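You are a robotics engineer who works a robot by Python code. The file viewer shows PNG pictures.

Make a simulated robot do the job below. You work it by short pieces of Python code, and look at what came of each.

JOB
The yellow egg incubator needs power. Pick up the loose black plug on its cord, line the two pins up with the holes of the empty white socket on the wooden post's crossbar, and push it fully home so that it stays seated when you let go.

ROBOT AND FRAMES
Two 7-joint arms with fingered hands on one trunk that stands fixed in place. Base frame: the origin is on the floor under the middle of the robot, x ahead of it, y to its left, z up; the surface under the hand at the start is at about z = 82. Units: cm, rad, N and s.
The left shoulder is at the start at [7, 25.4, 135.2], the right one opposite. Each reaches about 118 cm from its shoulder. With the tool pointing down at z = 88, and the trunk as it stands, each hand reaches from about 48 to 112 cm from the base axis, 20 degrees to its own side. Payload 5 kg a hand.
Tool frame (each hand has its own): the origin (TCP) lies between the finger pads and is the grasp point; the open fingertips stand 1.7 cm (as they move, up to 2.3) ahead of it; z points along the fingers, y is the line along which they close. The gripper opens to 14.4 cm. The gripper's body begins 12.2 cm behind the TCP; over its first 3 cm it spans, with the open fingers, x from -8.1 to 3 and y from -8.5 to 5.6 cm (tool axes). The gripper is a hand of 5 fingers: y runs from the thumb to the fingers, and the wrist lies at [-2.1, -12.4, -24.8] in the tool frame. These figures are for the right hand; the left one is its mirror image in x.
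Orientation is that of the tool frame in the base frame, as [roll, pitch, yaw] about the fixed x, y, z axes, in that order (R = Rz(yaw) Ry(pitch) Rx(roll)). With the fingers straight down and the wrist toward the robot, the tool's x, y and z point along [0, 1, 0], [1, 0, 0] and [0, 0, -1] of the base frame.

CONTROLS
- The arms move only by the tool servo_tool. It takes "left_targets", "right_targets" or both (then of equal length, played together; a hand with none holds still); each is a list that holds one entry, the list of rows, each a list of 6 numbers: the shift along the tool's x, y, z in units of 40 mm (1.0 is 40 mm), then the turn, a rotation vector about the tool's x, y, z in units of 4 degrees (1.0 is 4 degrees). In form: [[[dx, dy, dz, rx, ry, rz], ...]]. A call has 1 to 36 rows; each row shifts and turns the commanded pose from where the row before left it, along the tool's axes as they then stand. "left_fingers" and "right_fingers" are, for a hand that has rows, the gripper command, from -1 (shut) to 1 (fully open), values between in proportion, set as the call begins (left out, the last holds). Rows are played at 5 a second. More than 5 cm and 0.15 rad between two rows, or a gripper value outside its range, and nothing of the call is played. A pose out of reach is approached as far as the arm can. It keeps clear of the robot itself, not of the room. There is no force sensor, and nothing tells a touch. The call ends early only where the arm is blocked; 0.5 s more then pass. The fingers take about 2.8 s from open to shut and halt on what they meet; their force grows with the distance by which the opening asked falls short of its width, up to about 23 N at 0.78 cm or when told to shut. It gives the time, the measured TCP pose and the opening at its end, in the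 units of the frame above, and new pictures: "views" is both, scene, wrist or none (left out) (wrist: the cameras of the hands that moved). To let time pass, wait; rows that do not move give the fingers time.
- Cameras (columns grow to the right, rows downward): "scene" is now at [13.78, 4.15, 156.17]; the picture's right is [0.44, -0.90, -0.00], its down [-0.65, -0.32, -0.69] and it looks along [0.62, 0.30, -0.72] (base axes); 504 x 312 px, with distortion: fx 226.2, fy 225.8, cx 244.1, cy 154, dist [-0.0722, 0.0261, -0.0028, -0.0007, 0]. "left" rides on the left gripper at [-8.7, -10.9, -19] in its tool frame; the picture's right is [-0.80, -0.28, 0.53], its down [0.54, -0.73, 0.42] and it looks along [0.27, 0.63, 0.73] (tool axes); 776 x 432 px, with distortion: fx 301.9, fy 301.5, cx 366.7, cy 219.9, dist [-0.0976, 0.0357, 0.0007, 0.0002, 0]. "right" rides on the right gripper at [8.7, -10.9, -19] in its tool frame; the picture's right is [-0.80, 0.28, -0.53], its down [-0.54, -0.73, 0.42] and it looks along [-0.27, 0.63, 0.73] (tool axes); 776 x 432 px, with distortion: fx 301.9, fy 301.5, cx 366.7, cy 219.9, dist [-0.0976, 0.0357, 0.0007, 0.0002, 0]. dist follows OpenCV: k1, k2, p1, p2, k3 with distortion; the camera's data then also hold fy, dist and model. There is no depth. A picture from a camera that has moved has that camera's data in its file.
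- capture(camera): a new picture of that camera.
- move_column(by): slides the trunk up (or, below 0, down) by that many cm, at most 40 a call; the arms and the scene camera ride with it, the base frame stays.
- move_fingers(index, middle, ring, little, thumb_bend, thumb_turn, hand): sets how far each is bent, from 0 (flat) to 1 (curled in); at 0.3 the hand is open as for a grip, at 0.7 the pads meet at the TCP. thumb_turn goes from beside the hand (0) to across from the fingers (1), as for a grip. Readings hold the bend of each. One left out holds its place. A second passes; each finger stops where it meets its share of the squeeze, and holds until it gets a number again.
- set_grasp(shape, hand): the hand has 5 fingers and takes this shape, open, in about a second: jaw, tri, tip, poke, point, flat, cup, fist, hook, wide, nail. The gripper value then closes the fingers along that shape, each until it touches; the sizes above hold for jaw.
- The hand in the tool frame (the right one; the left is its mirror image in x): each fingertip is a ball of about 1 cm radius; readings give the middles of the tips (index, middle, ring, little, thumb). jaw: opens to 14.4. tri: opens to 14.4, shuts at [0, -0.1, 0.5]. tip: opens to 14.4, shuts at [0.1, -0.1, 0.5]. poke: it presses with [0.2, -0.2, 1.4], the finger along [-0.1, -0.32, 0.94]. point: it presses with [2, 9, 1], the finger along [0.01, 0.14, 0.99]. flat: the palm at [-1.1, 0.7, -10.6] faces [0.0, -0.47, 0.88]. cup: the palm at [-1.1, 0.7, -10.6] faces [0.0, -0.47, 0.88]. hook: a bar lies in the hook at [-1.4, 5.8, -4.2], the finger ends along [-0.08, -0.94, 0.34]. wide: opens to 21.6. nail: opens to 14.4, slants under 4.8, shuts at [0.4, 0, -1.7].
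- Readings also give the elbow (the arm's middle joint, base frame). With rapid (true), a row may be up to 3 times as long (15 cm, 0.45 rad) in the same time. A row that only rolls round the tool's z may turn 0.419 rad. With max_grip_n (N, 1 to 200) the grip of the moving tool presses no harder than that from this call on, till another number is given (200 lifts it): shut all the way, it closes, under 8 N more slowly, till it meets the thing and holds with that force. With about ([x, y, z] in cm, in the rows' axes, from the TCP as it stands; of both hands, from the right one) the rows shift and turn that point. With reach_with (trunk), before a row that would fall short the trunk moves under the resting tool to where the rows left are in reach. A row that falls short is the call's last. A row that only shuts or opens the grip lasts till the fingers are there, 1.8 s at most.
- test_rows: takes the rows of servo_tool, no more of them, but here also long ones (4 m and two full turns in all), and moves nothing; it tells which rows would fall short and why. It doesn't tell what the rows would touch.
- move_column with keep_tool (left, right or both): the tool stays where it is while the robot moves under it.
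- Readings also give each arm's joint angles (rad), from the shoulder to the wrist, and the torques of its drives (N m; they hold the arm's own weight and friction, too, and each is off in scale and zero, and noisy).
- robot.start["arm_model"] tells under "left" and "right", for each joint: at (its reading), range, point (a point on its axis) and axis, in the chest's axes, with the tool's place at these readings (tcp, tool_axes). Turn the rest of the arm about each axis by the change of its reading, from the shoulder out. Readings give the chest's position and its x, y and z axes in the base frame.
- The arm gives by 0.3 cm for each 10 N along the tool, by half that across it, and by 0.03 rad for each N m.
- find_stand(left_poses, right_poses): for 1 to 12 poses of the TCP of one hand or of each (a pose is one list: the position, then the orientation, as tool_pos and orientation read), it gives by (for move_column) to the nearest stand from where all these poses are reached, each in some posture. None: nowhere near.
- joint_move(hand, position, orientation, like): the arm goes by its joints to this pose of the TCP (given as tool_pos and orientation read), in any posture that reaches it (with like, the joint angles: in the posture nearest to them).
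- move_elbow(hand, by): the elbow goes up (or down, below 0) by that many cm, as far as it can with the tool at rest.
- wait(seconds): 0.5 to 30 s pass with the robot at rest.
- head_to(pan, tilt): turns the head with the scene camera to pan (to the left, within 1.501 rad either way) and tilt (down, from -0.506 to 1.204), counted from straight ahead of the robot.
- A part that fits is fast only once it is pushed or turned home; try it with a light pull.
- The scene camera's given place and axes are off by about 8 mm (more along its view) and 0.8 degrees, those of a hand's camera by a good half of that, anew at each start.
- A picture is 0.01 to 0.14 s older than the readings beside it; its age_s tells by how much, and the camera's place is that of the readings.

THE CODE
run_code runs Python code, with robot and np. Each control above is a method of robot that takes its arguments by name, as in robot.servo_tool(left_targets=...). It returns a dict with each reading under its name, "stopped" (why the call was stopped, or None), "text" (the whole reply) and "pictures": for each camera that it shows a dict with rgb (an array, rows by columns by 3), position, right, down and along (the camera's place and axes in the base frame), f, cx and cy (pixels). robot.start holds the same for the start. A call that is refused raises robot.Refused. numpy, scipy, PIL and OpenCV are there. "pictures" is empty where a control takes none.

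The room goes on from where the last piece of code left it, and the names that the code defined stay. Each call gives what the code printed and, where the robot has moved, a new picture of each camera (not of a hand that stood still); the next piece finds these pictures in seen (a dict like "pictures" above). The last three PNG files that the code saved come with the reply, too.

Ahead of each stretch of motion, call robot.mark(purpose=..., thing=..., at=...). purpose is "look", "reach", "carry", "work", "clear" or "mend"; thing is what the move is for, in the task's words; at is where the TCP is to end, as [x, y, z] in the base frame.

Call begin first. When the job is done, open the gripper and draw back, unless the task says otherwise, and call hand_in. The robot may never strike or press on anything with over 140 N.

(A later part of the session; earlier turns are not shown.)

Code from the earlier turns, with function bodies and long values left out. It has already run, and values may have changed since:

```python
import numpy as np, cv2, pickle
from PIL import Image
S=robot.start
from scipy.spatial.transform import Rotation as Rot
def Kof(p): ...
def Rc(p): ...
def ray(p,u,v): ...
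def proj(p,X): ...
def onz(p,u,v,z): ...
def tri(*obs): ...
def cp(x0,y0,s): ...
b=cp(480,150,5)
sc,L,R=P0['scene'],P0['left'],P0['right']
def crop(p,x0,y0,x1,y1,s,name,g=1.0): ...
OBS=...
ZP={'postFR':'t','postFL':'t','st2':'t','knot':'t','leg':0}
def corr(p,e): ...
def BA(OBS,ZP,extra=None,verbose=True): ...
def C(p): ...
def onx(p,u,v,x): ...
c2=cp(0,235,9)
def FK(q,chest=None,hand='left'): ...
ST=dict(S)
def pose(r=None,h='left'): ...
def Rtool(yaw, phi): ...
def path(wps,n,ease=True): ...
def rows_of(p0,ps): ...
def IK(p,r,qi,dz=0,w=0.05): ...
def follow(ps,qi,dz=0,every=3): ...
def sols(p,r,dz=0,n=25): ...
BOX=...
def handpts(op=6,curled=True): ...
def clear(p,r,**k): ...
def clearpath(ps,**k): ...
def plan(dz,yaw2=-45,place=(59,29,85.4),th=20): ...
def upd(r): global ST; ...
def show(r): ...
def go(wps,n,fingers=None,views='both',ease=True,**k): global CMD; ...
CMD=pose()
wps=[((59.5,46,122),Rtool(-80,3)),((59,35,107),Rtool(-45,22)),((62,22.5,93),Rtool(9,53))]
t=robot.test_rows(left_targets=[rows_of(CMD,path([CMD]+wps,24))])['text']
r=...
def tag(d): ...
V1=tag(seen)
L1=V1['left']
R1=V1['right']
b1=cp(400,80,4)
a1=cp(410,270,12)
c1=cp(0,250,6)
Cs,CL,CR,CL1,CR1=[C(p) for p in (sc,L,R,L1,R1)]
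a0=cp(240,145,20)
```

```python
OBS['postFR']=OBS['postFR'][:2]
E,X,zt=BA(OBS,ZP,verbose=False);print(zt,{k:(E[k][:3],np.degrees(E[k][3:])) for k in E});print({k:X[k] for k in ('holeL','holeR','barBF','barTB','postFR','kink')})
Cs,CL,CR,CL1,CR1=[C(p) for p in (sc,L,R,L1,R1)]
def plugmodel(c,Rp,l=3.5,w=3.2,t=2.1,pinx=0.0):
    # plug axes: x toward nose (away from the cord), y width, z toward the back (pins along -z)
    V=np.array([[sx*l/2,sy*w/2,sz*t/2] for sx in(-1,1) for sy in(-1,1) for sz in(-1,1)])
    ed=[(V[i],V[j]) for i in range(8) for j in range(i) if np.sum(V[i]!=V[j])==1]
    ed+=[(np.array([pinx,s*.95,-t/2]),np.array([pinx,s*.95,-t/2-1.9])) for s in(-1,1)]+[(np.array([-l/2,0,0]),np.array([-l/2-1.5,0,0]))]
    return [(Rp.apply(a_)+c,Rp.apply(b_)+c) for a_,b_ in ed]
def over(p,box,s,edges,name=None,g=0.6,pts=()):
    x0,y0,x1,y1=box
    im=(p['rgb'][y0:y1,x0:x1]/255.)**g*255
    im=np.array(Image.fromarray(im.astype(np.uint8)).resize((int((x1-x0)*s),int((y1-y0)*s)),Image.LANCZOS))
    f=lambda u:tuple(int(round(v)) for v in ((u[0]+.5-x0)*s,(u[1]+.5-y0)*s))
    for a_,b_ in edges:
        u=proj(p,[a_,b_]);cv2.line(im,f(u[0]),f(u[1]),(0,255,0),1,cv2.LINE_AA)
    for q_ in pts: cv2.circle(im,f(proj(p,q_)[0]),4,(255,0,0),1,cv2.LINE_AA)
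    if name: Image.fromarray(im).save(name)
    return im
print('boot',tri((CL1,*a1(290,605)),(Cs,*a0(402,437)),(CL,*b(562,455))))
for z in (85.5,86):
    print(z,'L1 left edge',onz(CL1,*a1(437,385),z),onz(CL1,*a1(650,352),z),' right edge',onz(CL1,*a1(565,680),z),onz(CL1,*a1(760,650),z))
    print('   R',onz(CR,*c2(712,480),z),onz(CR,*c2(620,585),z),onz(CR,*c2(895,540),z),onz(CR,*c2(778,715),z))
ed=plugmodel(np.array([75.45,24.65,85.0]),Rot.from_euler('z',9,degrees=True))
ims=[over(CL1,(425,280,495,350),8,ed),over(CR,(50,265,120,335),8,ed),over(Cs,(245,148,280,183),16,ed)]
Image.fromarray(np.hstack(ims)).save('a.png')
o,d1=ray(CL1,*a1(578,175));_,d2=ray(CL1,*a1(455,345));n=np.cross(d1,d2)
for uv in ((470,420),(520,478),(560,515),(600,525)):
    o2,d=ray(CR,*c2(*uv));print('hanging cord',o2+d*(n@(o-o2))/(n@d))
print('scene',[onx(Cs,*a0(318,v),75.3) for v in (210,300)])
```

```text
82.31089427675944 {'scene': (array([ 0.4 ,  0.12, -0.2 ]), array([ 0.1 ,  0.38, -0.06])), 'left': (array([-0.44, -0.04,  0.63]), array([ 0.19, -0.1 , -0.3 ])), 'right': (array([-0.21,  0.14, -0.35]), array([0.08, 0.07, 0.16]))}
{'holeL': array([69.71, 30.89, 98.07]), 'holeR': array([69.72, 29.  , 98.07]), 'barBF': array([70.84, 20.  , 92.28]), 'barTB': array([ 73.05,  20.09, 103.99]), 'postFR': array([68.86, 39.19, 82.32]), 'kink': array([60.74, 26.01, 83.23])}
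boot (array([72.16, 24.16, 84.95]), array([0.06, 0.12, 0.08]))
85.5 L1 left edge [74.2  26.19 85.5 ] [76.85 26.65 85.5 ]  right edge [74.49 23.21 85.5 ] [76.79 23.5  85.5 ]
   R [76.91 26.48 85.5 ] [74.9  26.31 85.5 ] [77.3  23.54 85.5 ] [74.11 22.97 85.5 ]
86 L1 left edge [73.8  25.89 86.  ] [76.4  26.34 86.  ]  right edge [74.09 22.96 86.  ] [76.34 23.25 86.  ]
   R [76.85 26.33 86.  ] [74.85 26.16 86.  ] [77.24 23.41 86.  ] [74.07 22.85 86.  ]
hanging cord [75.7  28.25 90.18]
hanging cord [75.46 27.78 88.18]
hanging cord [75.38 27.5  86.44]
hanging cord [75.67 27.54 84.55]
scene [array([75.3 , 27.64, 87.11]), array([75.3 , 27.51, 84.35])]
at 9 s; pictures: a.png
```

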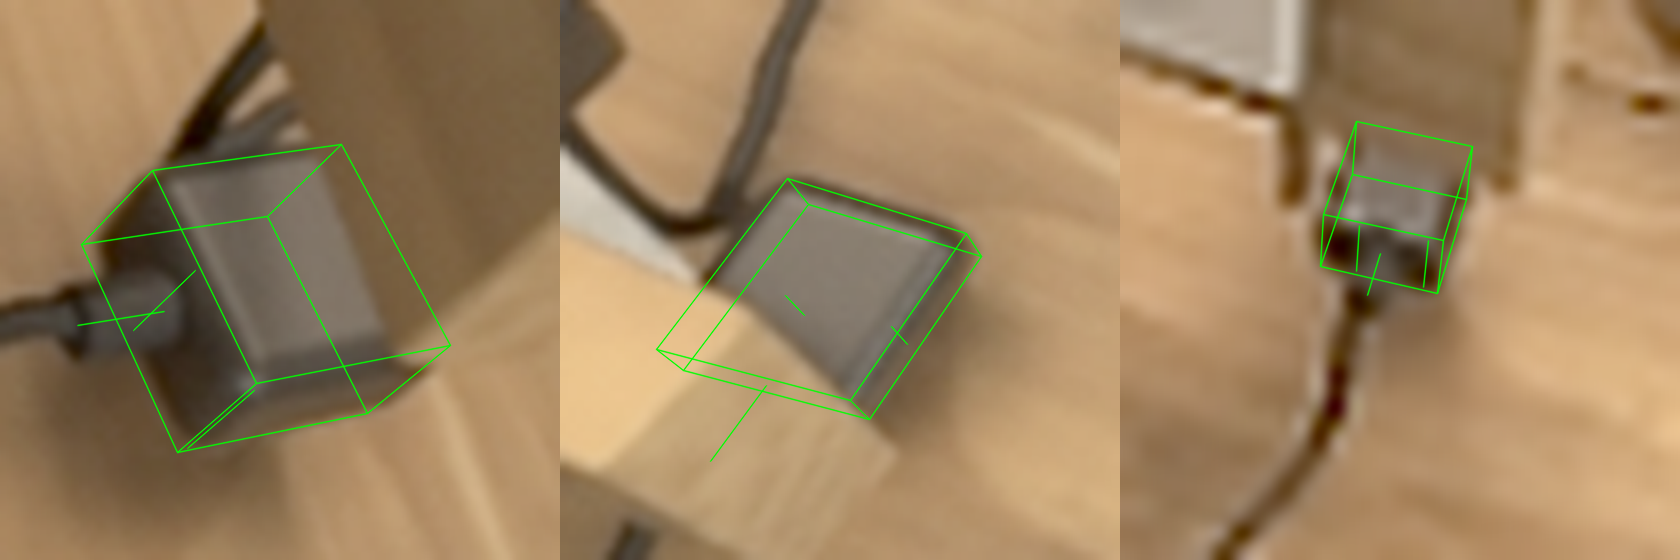

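```python
RG=Rtool(9,50); zt_=RG.apply([0,0,1]); yt_=RG.apply([0,1,0])
PC=np.array([75.5,24.65,85.0]); ax=np.array([np.cos(np.radians(9)),np.sin(np.radians(9)),0])
G=PC-0.9*ax-0.58*zt_+0.13*yt_
print(G)
robot.mark(purpose='reach',thing='loose black plug',at=G.round(1).tolist())
r=go([(G-4.5*zt_-[0.1,0,0.35],RG)],7,fingers=-0.33)
```

```text
[74.15 24.57 85.37]
err [ 0.04 -0.26 -0.12] [ 0.04 -0.13 -0.06]
stopped None t 10.8
left_tool_pos [70.69, 23.77, 87.8]
left_orientation [3.141, 0.875, -2.986]
left_opening 4.9
left_bend [0.56, 0.93, 0.95, 0.96, 0.57, 1.0]
left_fingertips [[0.0, 3.45, 0.6], [1.29, -0.6, -6.69], [3.45, -1.07, -7.89], [5.07, -1.19, -8.8], [-0.06, -3.49, 0.38]]
left_joint angles [0.089, 0.115, -0.49, 1.758, -0.876, -1.569, 2.438]
left_joint torques [28.37, -1.57, 3.13, 12.77, -4.32, 0.67, -0.17]
left_elbow [14.24, 29.31, 97.25]
chest position [0.7, -0.0, 143.2]
at 11 s; pictures: scene, left
```

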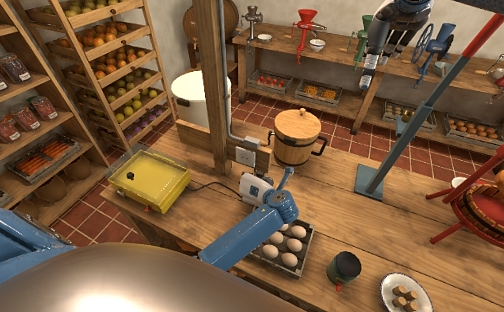

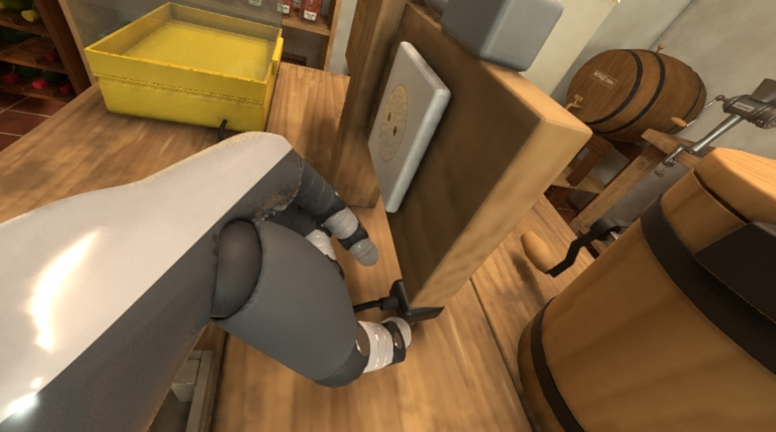

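```python
V2=tag(seen);L2=V2['left']
def tips(r=None):
    r=r or ST;p,R_=pose(r);return R_.apply(np.array(r['left_fingertips']))+p
ed=plugmodel(PC,Rot.from_euler('z',9,degrees=True),3.4,3.1)
over(C(L2),(330,220,470,370),7,ed,'a.png',pts=list(tips()[[0,4]])+[X['barBF']])
crop(L2,360,20,600,230,5,'b.png',0.7)
print(tips())
```

```text
[[70.61 27.25 87.42]
 [64.89 22.25 91.1 ]
 [62.69 21.43 90.21]
 [60.99 21.04 89.55]
 [71.56 20.37 87.6 ]]
at 11 s; pictures: a.png, b.png
```

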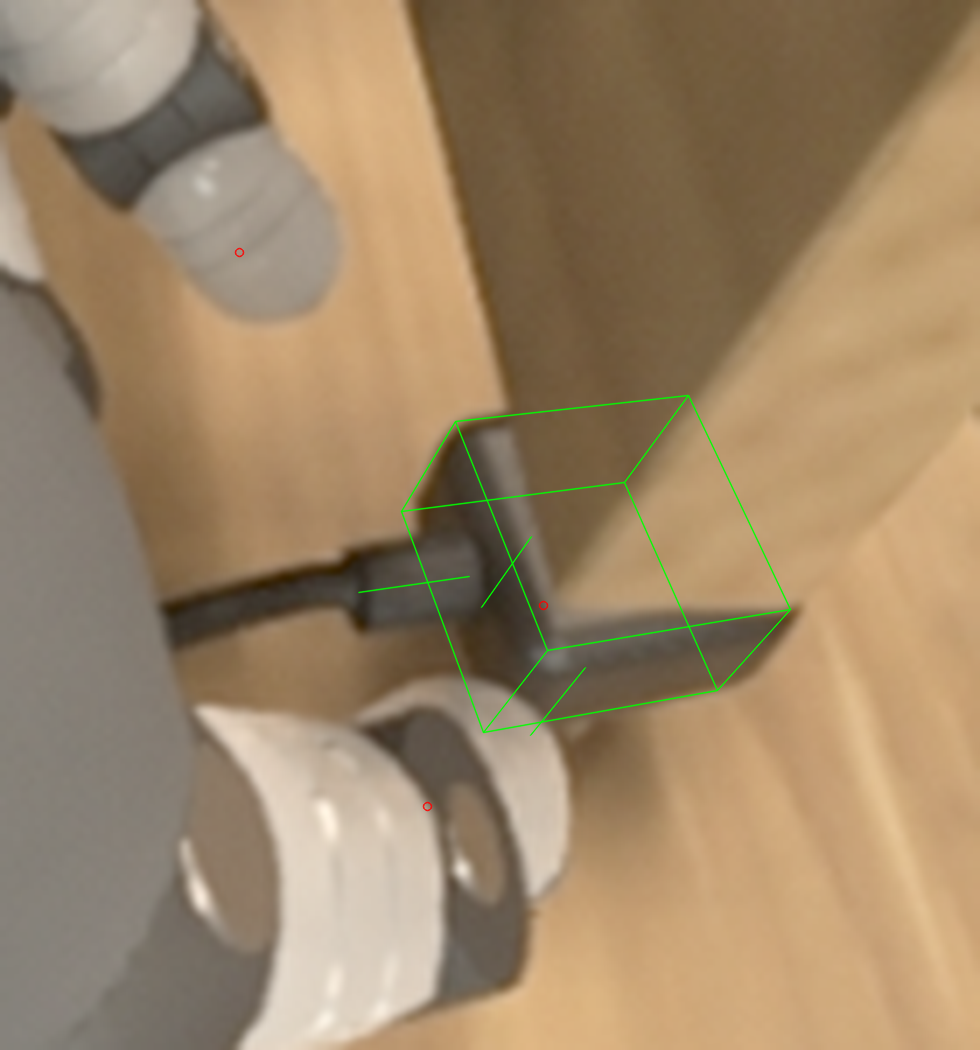

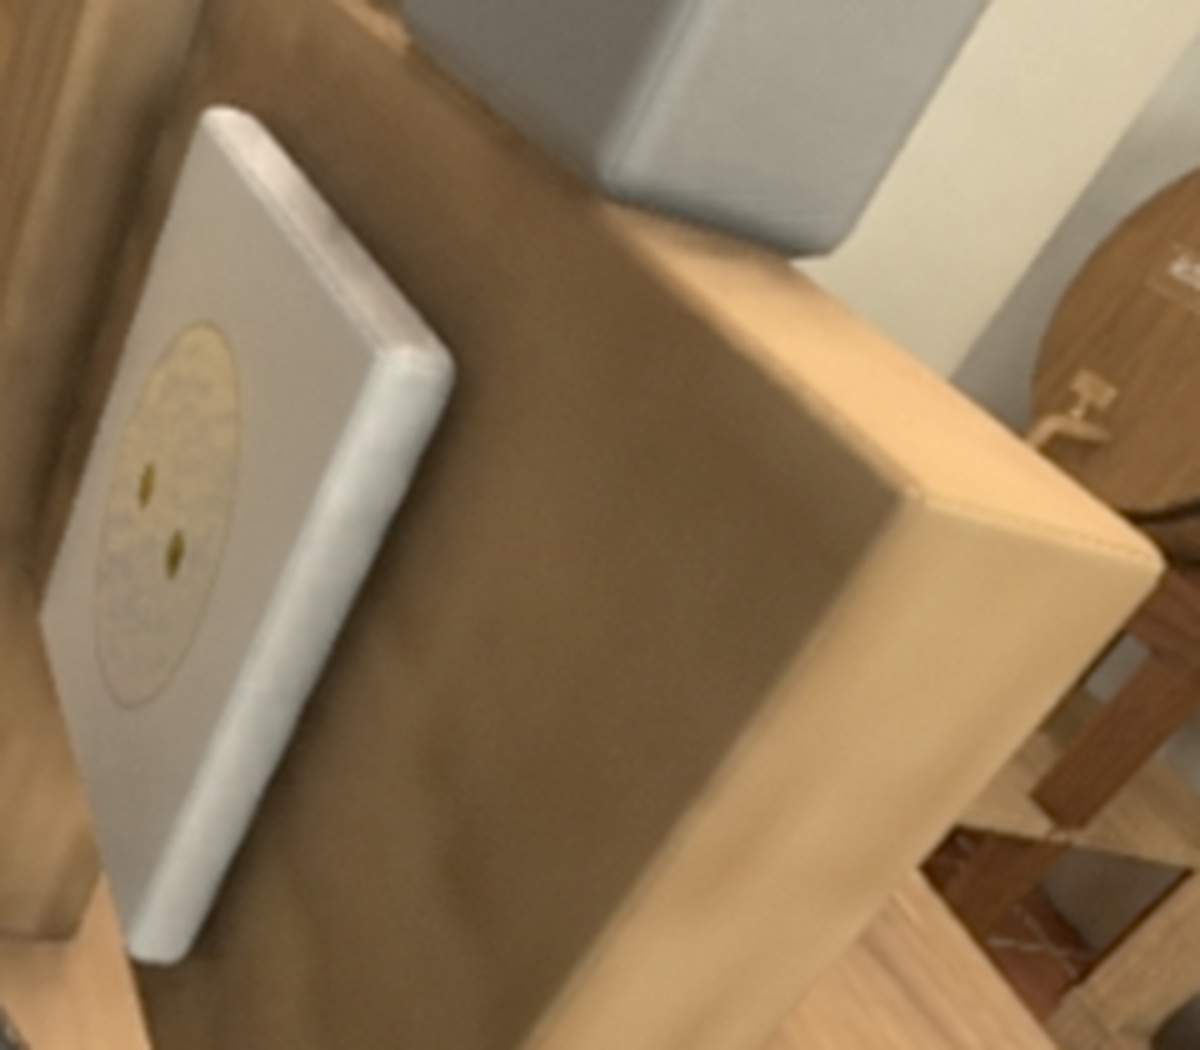

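```python
r=go([(G-np.array([0.04,-0.24,-0.1])-[0.15,0,0],RG)],5)
V3=tag(r['pictures']);L3=V3['left']
over(C(L3),(320,200,470,370),6,ed,'a.png',pts=list(tips()[[0,4]]))
print(tips())
tp=tips()[[0,4]];mid=tp.mean(0)
print('mid in plug frame',Rot.from_euler('z',-9,degrees=True).apply(mid-PC))
```

```text
err [ 0.06 -0.06  0.12] [ 0.04 -0.13 -0.06]
stopped None t 12.2
left_tool_pos [74.02, 24.75, 85.59]
left_orientation [3.141, 0.875, -2.986]
left_opening 4.9
left_bend [0.56, 0.93, 0.95, 0.96, 0.57, 1.0]
left_fingertips [[0.0, 3.45, 0.6], [1.29, -0.6, -6.69], [3.45, -1.07, -7.89], [5.07, -1.19, -8.8], [-0.06, -3.49, 0.38]]
left_joint angles [0.143, 0.11, -0.476, 1.635, -0.855, -1.51, 2.48]
left_joint torques [31.59, -0.94, 3.22, 12.98, -4.3, 0.47, -0.24]
left_elbow [16.57, 28.7, 97.25]
chest position [0.71, -0.0, 143.21]
[[73.94 28.23 85.21]
 [68.22 23.23 88.89]
 [66.02 22.41 88.  ]
 [64.32 22.02 87.34]
 [74.89 21.35 85.39]]
mid in plug frame [-1.05  0.31  0.3 ]
at 12 s; pictures: scene, left, a.png
```

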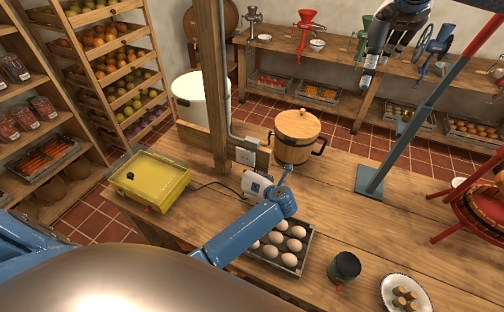

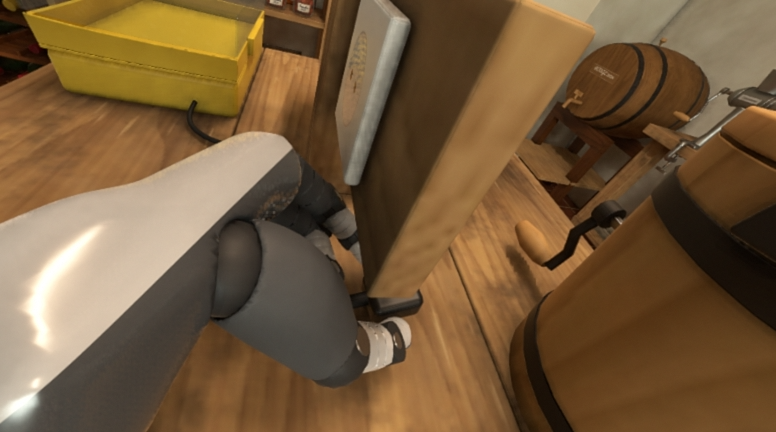

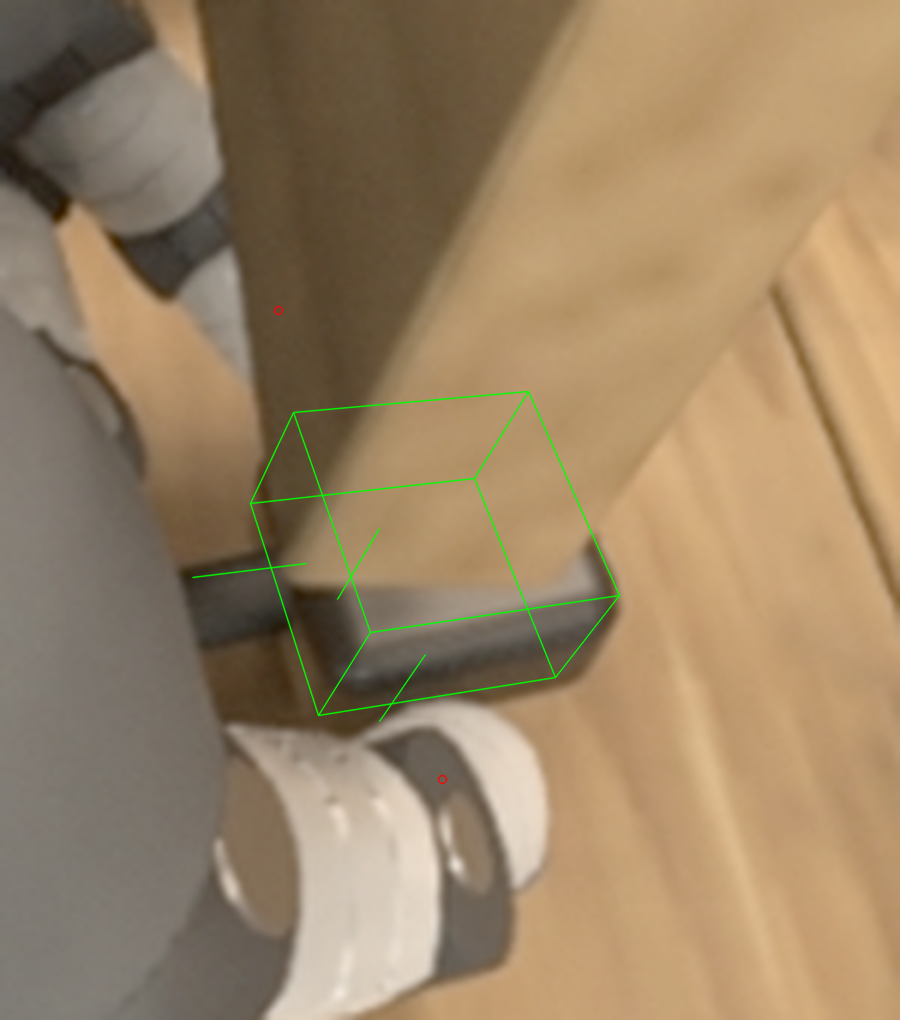

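```python
V3=tag(seen);L3=V3['left']
bb=X['barBF']+[2.21,0.05,0]
over(C(L3),(320,200,470,370),6,ed+[(X['barBF'],bb),(X['barBF'],X['barBF']+[0,0,5]),(bb,bb+[0,0,5]),(X['barBF'],X['barBF']+[0,6,0])],'a.png',pts=list(tips()[[0,4]]))
for q_,ch,tp in (([0.089, 0.115, -0.49, 1.758, -0.876, -1.569, 2.438],[0.7,0,143.2],[70.69,23.77,87.8]),(ST['left_joint angles'],ST['chest position'],ST['left_tool_pos']),([-0.052, 0.143, -0.557, 2.007, -0.979, -1.667, 2.412],[0.56,-0.09,143.25],[62.11,22.43,93.16])):
    print(FK(q_,np.array(ch))[0]-tp)
for P_ in (L,L1,L2,L3):
    p,R_=P_.get('tool',pose(S));print(R_.inv().apply(P_['position']-p),R_.inv().apply(P_['along'])*100,R_.inv().apply(P_['right'])*100)
```

```text
[-0.5  -0.15  0.63]
[-0.49 -0.27  0.29]
[-0.73 -0.38  0.32]
[ -8.7  -10.74 -19.11] [26.47 62.65 73.31] [-79.73 -28.56  53.19]
[ -8.81 -10.76 -19.07] [26.86 62.56 73.26] [-79.52 -28.53  53.52]
[ -8.9  -10.7  -18.93] [26.62 62.64 73.27] [-79.73 -28.42  53.27]
[ -8.6  -10.92 -18.92] [26.67 62.56 73.32] [-79.61 -28.58  53.33]
at 12 s; pictures: a.png
```

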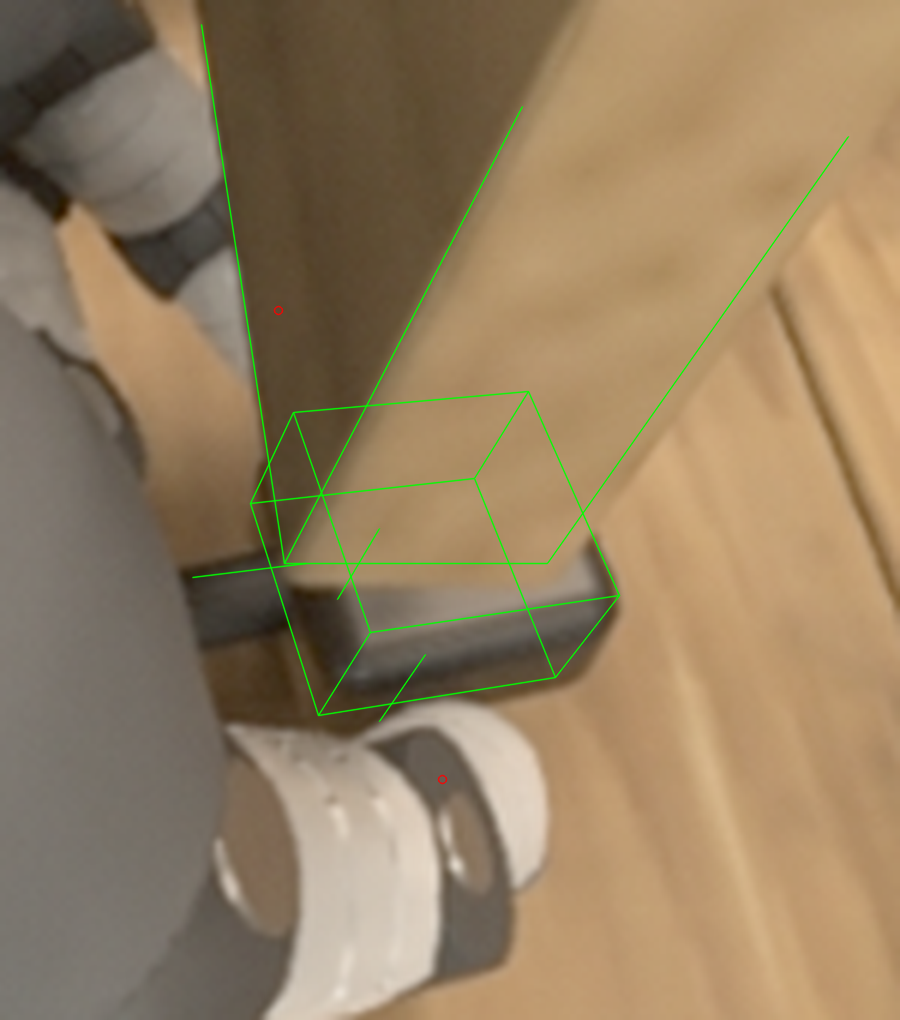

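```python
r=go([(CMD[0]+np.array([0.1,-0.42,-0.15]),RG)],1,views='none',ease=False)
r=upd(robot.servo_tool(left_targets=[[[0]*6]],left_fingers=-1,max_grip_n=12,views='wrist'));show(r)
V4=tag(r['pictures']);L4=V4['left']
over(C(L4),(320,200,470,370),6,ed,'a.png',pts=list(tips()[[0,4]]))
```

```text
err [ 0.15 -0.04  0.14] [ 0.04 -0.13 -0.06]
stopped None t 12.8
left_tool_pos [74.21, 24.35, 85.46]
left_orientation [3.141, 0.875, -2.986]
left_opening 4.9
left_bend [0.56, 0.93, 0.95, 0.96, 0.57, 1.0]
left_fingertips [[0.0, 3.45, 0.6], [1.29, -0.6, -6.69], [3.45, -1.07, -7.89], [5.07, -1.19, -8.8], [-0.06, -3.49, 0.38]]
left_joint angles [0.143, 0.105, -0.48, 1.632, -0.86, -1.51, 2.482]
left_joint torques [32.38, -1.42, 3.06, 12.64, -4.46, 0.44, -0.21]
left_elbow [17.06, 29.04, 97.56]
chest position [0.72, -0.02, 143.21]
stopped None t 14.5
left_tool_pos [74.2, 24.37, 85.46]
left_orientation [3.141, 0.875, -2.986]
left_opening 3.03
left_bend [0.61, 0.97, 0.98, 1.0, 0.61, 1.0]
left_fingertips [[-0.18, 2.47, 0.64], [1.21, -0.64, -7.54], [3.42, -1.01, -8.6], [5.09, -1.05, -9.43], [-0.03, -2.54, 0.41]]
left_joint angles [0.143, 0.105, -0.48, 1.632, -0.86, -1.51, 2.482]
left_joint torques [32.61, -1.78, 2.97, 12.67, -4.35, 0.54, -0.17]
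left_elbow [17.06, 29.04, 97.56]
chest position [0.71, -0.0, 143.2]
at 15 s; pictures: scene, left, a.png
```

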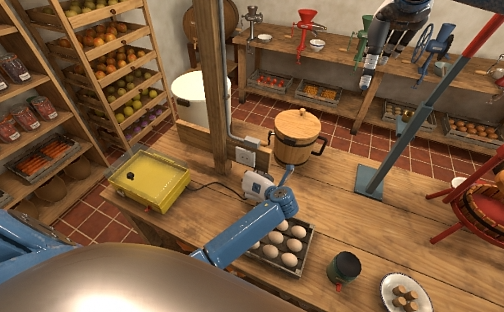

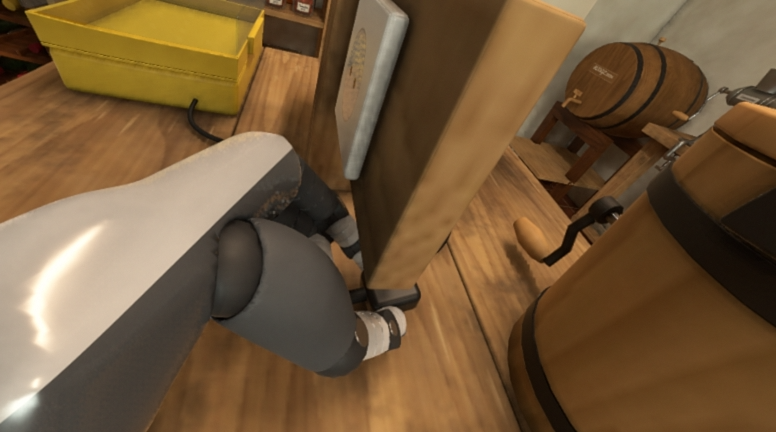

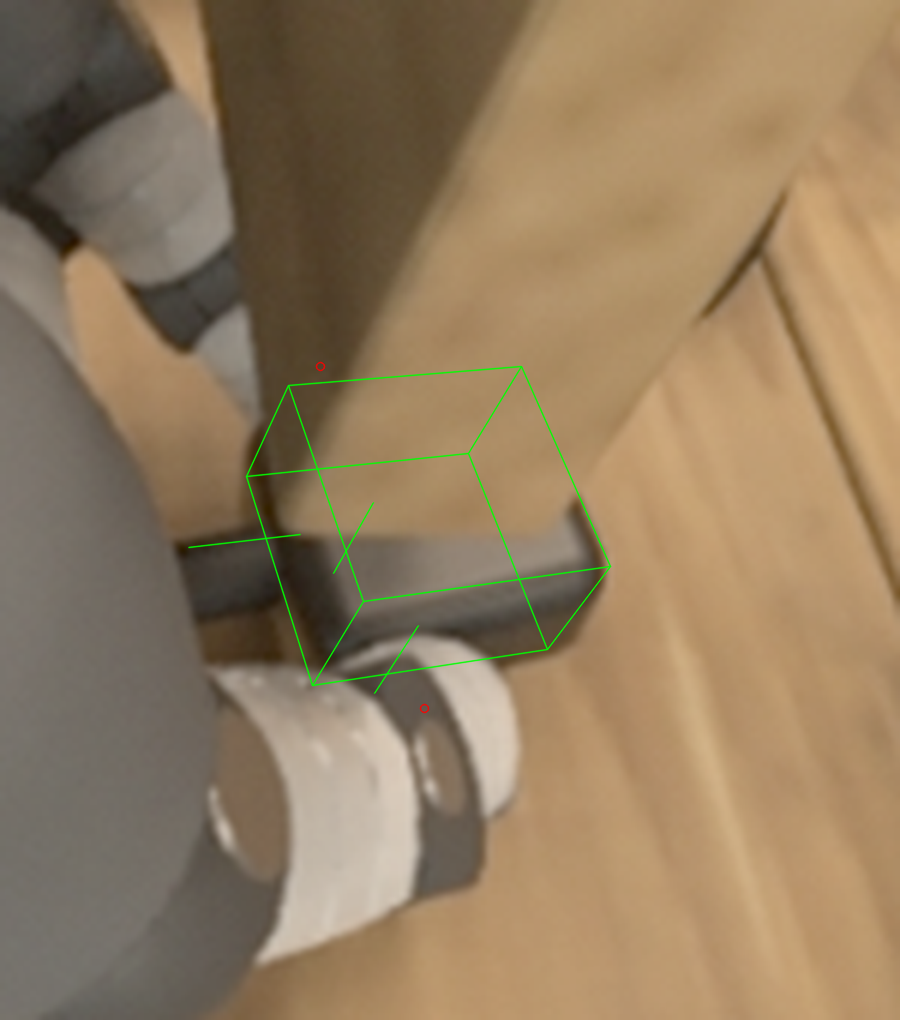

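```python
BOX['eggs']=([42,-2,82],[57.8,16.8,87.5]);BOX['crate']=([39.5,-4,82],[59.8,19.5,85.6]);BOX['churn']=([82.5,5,82],[102,27,107])
BOX['bar']=([70.84,20,92.28],[73.05,64,104]);BOX['table']=([32,-100,70],[108,85,82.25])
qn=np.array(ST['left_joint angles'])
GC=CMD
def about(p,r_,r2,pt=(0,0,0.52)):
    return p+r_.apply(pt)-r2.apply(pt)
for P_,yaw2,th in (((65,15),-80,25),((62,24.5),-80,25),((64,19.5),-85,25)):
    print('==',P_,yaw2)
    pl=np.array([*P_,GC[0][2]])
    wp=[GC,(GC[0]+[-5.5,-0.9,1.5],RG),(np.array([(68+P_[0])/2-0.5,(23.5+P_[1])/2+1.5,87.7]),Rtool((9+yaw2)/2,50)),(pl+[0,0,1.5],Rtool(yaw2,50))]
    p3=path(wp,20);q=follow(p3,qn,8,10);print(clearpath(p3[2:],op=3))
    p4=[(about(pl,Rtool(yaw2,50),Rtool(yaw2,f)),Rtool(yaw2,f)) for f in np.linspace(50,-th,12)];q=follow(p4,q,8,4);print(clearpath(p4,op=4.2))
    p5=path([p4[-1],(pl+[-1,3,6],Rtool(yaw2+5,0)),((62,29.9,98),Rtool(0,90-th))],20);q=follow(p5,q,8,7);print(clearpath(p5,op=3))
```

```text
== (65, 15) -80
0 [73. 24. 86.] [ 0.13  0.1  -0.48  1.64 -0.86 -1.52  2.48] 0.0 elb [16. 29. 97.] wr [ 55.   9. 100.]
10 [66. 21. 88.] [-0.04  0.58 -0.58  2.01 -0.43 -1.01  2.21] 0.0 elb [  8.  49. 103.] wr [ 42.  23. 102.]
19 [65. 15. 87.] [ 0.39  0.94 -1.05  1.84  0.18 -0.31  1.84] 0.0 elb [ 20.  61. 116.] wr [ 49.  33. 101.]
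{'post': (8.4, 14), 'pipe': (11.5, 10), 'bar': (1.2, 17), 'plate': (1.1, 17), 'jbox': (7.7, 16), 'crate': (0.2, 1), 'eggs': (1.6, 17), 'inc': (12.1, 17), 'table': (2.3, 17), 'churn': (12.1, 0)}
0 [65. 15. 85.] [ 0.38  0.92 -1.05  1.81  0.16 -0.29  1.84] 0.0 elb [ 20.  61. 115.] wr [ 49.  33. 100.]
4 [65. 15. 85.] [ 0.61  0.86 -1.22  1.95  0.26 -0.9   1.6 ] 0.0 elb [ 27.  59. 117.] wr [ 51.  24. 108.]
8 [65. 15. 86.] [ 0.77  0.66 -1.35  1.91  0.24 -1.46  1.41] 0.0 elb [ 35.  52. 116.] wr [ 53.  13. 110.]
11 [65. 14. 85.] [ 0.87  0.49 -1.48  1.77  0.21 -1.77  1.29] 0.0 elb [ 40.  44. 116.] wr [ 54.   4. 109.]
{'post': (9.2, 0), 'pipe': (13.1, 4), 'bar': (0.7, 3), 'plate': (0.7, 4), 'jbox': (6.5, 8), 'crate': (0.3, 0), 'eggs': (0.2, 0), 'inc': (11.8, 0), 'table': (0.8, 0), 'churn': (10.6, 11)}
0 [65. 15. 86.] [ 0.87  0.52 -1.47  1.81  0.23 -1.74  1.31] 0.0 elb [ 40.  45. 116.] wr [ 54.   5. 110.]
7 [63. 21. 94.] [ 0.67  0.94 -1.19  2.16  0.26 -1.3   1.73] 0.0 elb [ 27.  61. 120.] wr [ 48.  24. 117.]
14 [62. 27. 97.] [ 0.31  0.98 -1.03  2.27 -0.34 -1.4   2.57] 0.0 elb [ 17.  63. 117.] wr [ 38.  25. 111.]
19 [62. 30. 98.] [ 0.04  0.63 -0.76  2.15 -0.76 -1.66  2.76] 0.0 elb [ 11.  51. 104.] wr [ 39.  17. 107.]
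{'post': (7.9, 19), 'pipe': (7.2, 8), 'bar': (1.1, 1), 'plate': (1.7, 4), 'jbox': (2.6, 7), 'crate': (1.3, 0), 'eggs': (2.0, 0), 'inc': (11.4, 14), 'table': (2.1, 0), 'churn': (10.7, 0)}
== (62, 24.5) -80
0 [73. 24. 86.] [ 0.13  0.1  -0.48  1.64 -0.86 -1.52  2.48] 0.0 elb [16. 29. 97.] wr [ 55.   9. 100.]
10 [64. 25. 88.] [-0.11  0.67 -0.52  2.04 -0.39 -0.95  2.24] 0.0 elb [  6.  53. 105.] wr [ 41.  27. 102.]
19 [62. 24. 87.] [ 0.33  1.11 -1.03  1.85  0.09 -0.14  1.97] 0.0 elb [ 16.  66. 122.] wr [ 46.  42. 101.]
{'post': (3.4, 17), 'pipe': (8.6, 16), 'bar': (3.9, 0), 'plate': (3.0, 17), 'jbox': (9.0, 17), 'crate': (0.2, 0), 'eggs': (2.4, 0), 'inc': (3.3, 17), 'table': (2.3, 17), 'churn': (12.1, 0)}
0 [62. 24. 85.] [ 0.31  1.09 -1.02  1.81  0.08 -0.13  1.97] 0.0 elb [ 16.  65. 121.] wr [ 46.  42. 100.]
4 [62. 24. 85.] [ 0.61  1.07 -1.27  2.    0.26 -0.74  1.65] 0.0 elb [ 22.  65. 123.] wr [ 48.  34. 108.]
8 [62. 24. 86.] [ 0.76  0.88 -1.38  2.02  0.26 -1.34  1.43] 0.0 elb [ 30.  59. 120.] wr [ 50.  22. 110.]
11 [62. 24. 85.] [ 0.84  0.69 -1.48  1.92  0.2  -1.7   1.29] 0.0 elb [ 36.  53. 118.] wr [ 51.  13. 109.]
{'post': (3.4, 0), 'pipe': (8.0, 7), 'bar': (2.0, 11), 'plate': (1.8, 6), 'jbox': (5.5, 11), 'crate': (1.9, 11), 'eggs': (2.1, 11), 'inc': (2.6, 0), 'table': (0.8, 0), 'churn': (13.6, 11)}
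0 [62. 24. 86.] [ 0.83  0.73 -1.46  1.95  0.22 -1.67  1.31] 0.0 elb [ 35.  54. 118.] wr [ 51.  15. 110.]
7 [61. 28. 94.] [ 0.67  1.14 -1.22  2.2   0.28 -1.15  1.77] 0.0 elb [ 22.  66. 126.] wr [ 46.  31. 117.]
14 [61. 30. 97.] [ 0.35  1.08 -1.1   2.28 -0.33 -1.37  2.65] 0.0 elb [ 17.  65. 120.] wr [ 37.  28. 111.]
19 [62. 30. 98.] [ 0.04  0.63 -0.77  2.15 -0.76 -1.66  2.76] 0.0 elb [ 11.  51. 104.] wr [ 39.  17. 107.]
{'post': (5.1, 5), 'pipe': (5.0, 4), 'bar': (2.1, 0), 'plate': (2.0, 0), 'jbox': (3.9, 4), 'crate': (2.7, 0), 'eggs': (3.1, 0), 'inc': (8.1, 12), 'table': (2.1, 0), 'churn': (13.7, 0)}
== (64, 19.5) -85
0 [73. 24. 86.] [ 0.13  0.1  -0.48  1.64 -0.86 -1.52  2.48] 0.0 elb [16. 29. 97.] wr [ 55.   9. 100.]
10 [65. 23. 88.] [-0.06  0.66 -0.56  2.02 -0.37 -0.94  2.21] 0.0 elb [  8.  52. 105.] wr [ 42.  26. 102.]
19 [64. 20. 87.] [ 0.54  1.05 -1.23  1.8   0.24 -0.13  1.85] 0.0 elb [ 21.  64. 121.] wr [ 50.  39. 101.]
{'post': (4.8, 15), 'pipe': (9.4, 12), 'bar': (1.5, 17), 'plate': (0.3, 17), 'jbox': (7.7, 17), 'crate': (0.2, 0), 'eggs': (2.4, 0), 'inc': (6.6, 17), 'table': (2.3, 17), 'churn': (12.2, 0)}
0 [64. 20. 85.] [ 0.51  1.03 -1.22  1.77  0.22 -0.12  1.84] 0.0 elb [ 21.  64. 120.] wr [ 50.  39. 100.]
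4 [64. 19. 85.] [ 0.76  0.99 -1.41  1.95  0.31 -0.73  1.61] 0.0 elb [ 27.  63. 123.] wr [ 51.  30. 108.]
8 [64. 19. 86.] [ 0.89  0.8  -1.51  1.97  0.29 -1.31  1.44] 0.0 elb [ 34.  56. 121.] wr [ 52.  18. 110.]
11 [64. 19. 85.] [ 0.96  0.61 -1.61  1.87  0.26 -1.66  1.32] 0.0 elb [ 40.  49. 120.] wr [ 52.   9. 109.]
{'post': (5.0, 0), 'pipe': (10.0, 5), 'bar': (0.9, 6), 'plate': (0.2, 1), 'jbox': (5.1, 9), 'crate': (-0.5, 0), 'eggs': (0.6, 11), 'inc': (6.1, 0), 'table': (0.8, 0), 'churn': (12.0, 11)}
0 [64. 19. 86.] [ 0.96  0.64 -1.59  1.9   0.27 -1.63  1.33] 0.0 elb [ 39.  51. 120.] wr [ 52.  11. 110.]
7 [63. 25. 94.] [ 0.81  1.08 -1.36  2.17  0.3  -1.12  1.76] 0.0 elb [ 26.  65. 126.] wr [ 47.  29. 117.]
14 [62. 29. 97.] [ 0.46  1.09 -1.22  2.27 -0.33 -1.35  2.68] 0.0 elb [ 19.  65. 122.] wr [ 38.  28. 111.]
19 [62. 30. 98.] [ 0.05  0.64 -0.78  2.15 -0.75 -1.67  2.77] 0.0 elb [ 12.  51. 104.] wr [ 39.  17. 107.]
{'post': (5.4, 7), 'pipe': (4.9, 6), 'bar': (1.2, 0), 'plate': (0.9, 2), 'jbox': (2.1, 5), 'crate': (0.4, 0), 'eggs': (1.2, 0), 'inc': (9.1, 13), 'table': (2.1, 0), 'churn': (12.1, 0)}
at 15 s; pictures: none, as the robot has not moved
```

```python
for P_,yaw2,th in (((60.5,25),-62,25),((61,25),-70,25),((60,26),-65,25),((59,27),-60,25),((60.5,26),-75,25)):
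    pl=np.array([*P_,GC[0][2]])
    wp=[GC,(GC[0]-6*zt_,RG),(np.array([(69+P_[0])/2-1,(23.5+P_[1])/2+0.5,89.5]),Rtool((9+yaw2)/2,50)),(pl+[0,0,1.5],Rtool(yaw2,50))]
    p3=path(wp,18)
    p4=[(about(pl,Rtool(yaw2,50),Rtool(yaw2,f)),Rtool(yaw2,f)) for f in np.linspace(50,-th,12)]
    q=qn
    for p_,r_ in p3+p4: q,e=IK(p_,r_,q,8)
    print('==',P_,yaw2,q);print({k:v for k,v in clearpath(p3,op=3).items() if v[0]<4});print({k:v for k,v in clearpath(p4,op=4.2).items() if v[0]<4})
```

```text
== (60.5, 25) -62 [ 0.63  0.58 -1.18  1.85  0.11 -1.93  1.31]
{'bar': (0.8, 0), 'plate': (1.8, 1), 'crate': (2.3, 3), 'eggs': (1.8, 0), 'table': (1.5, 0)}
{'bar': (2.1, 11), 'plate': (2.4, 9), 'crate': (1.4, 11), 'eggs': (1.6, 11), 'table': (0.8, 0)}
== (61, 25) -70 [ 0.68  0.64 -1.26  1.89  0.13 -1.84  1.27]
{'bar': (0.9, 0), 'plate': (1.8, 0), 'crate': (2.3, 2), 'eggs': (1.8, 0), 'table': (1.6, 0)}
{'bar': (2.1, 11), 'plate': (2.4, 8), 'crate': (1.8, 11), 'eggs': (1.9, 11), 'table': (0.8, 0)}
== (60, 26) -65 [ 0.63  0.63 -1.2   1.89  0.11 -1.9   1.29]
{'bar': (0.9, 0), 'plate': (1.8, 1), 'crate': (2.3, 3), 'eggs': (1.8, 0), 'table': (1.6, 0)}
{'bar': (2.8, 11), 'plate': (2.7, 10), 'crate': (2.4, 11), 'eggs': (2.4, 11), 'table': (0.8, 0)}
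== (59, 27) -60 [ 0.59  0.62 -1.14  1.89  0.09 -1.95  1.32]
{'bar': (0.8, 0), 'plate': (1.7, 1), 'crate': (2.3, 3), 'eggs': (1.7, 0), 'table': (1.5, 0)}
{'bar': (3.5, 11), 'plate': (2.6, 11), 'crate': (3.0, 11), 'eggs': (2.9, 11), 'table': (0.8, 0)}
== (60.5, 26) -75 [ 0.71  0.69 -1.33  1.94  0.14 -1.77  1.26]
{'bar': (0.9, 0), 'plate': (1.8, 1), 'crate': (2.3, 2), 'eggs': (1.8, 0), 'inc': (3.3, 17), 'table': (1.7, 0)}
{'bar': (3.0, 11), 'plate': (2.8, 8), 'crate': (2.9, 11), 'eggs': (2.9, 11), 'inc': (2.6, 0), 'table': (0.8, 0)}
at 15 s; pictures: none, as the robot has not moved
```

```python
Y2=-72;PL=np.array([60.8,25.5,GC[0][2]])
wps=[(GC[0]-6*zt_,RG),(np.array([64,25,89.5]),Rtool(-30,50)),(PL+[0,0,2.0],Rtool(Y2,50))]
t=robot.test_rows(left_targets=[rows_of(CMD,path([CMD]+wps,20))])['text'];print(t)
if 'every row' in t:
    robot.mark(purpose='carry',thing='loose black plug',at=PL.round(1).tolist())
    r=go(wps,20)
```

```text
every row is in reach
left fingertips at the last pose, as now bent (base frame): [[63.3, 25.6, 87.1], [58.2, 31.4, 91.4], [57.1, 33.5, 90.3], [56.5, 35.0, 89.6], [58.4, 24.3, 87.2]]
err [ 0.1  -0.24  0.11] [ 0.06  0.12 -0.11]
stopped None t 19.6
left_tool_pos [60.9, 25.26, 87.43]
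left_orientation [-3.139, 0.871, 1.885]
left_opening 2.98
left_bend [0.61, 1.0, 1.0, 1.0, 0.61, 1.0]
left_fingertips [[0.06, 2.48, 0.57], [1.15, -0.38, -8.25], [3.47, -0.67, -9.34], [5.28, -0.77, -10.07], [-0.03, -2.54, 0.41]]
left_joint angles [0.054, 1.073, -0.745, 1.955, -0.014, -0.3, 2.032]
left_joint torques [23.42, 17.16, 16.19, 9.27, -1.47, 1.58, -0.23]
left_elbow [11.09, 65.5, 118.99]
chest position [0.63, 0.13, 143.27]
at 20 s; pictures: scene, left
```

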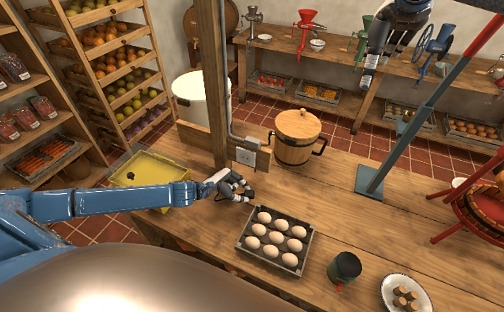

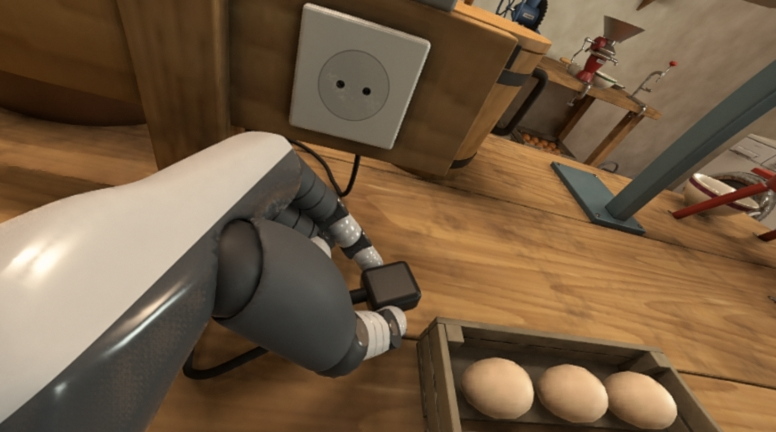

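```python
V5=tag(seen);L5=V5['left'];S5=V5['scene']
# plug pose in the tool frame at the grip
Rp0=Rot.from_euler('z',9,degrees=True)
pt=GC[1].inv().apply(PC-GC[0]);Rt=GC[1].inv()*Rp0
ed5=plugmodel(CMD[1].apply(pt)+CMD[0],CMD[1]*Rt,3.4,3.1,pinx=.5)
over(C(L5),(320,220,470,370),6,ed5,'a.png',pts=list(tips()[[0,4]]))
crop(L5,280,0,440,160,6,'b.png',0.8)
crop(S5,170,150,290,230,9,'c.png',0.7)
```

```text
at 20 s; pictures: a.png, b.png, c.png
```

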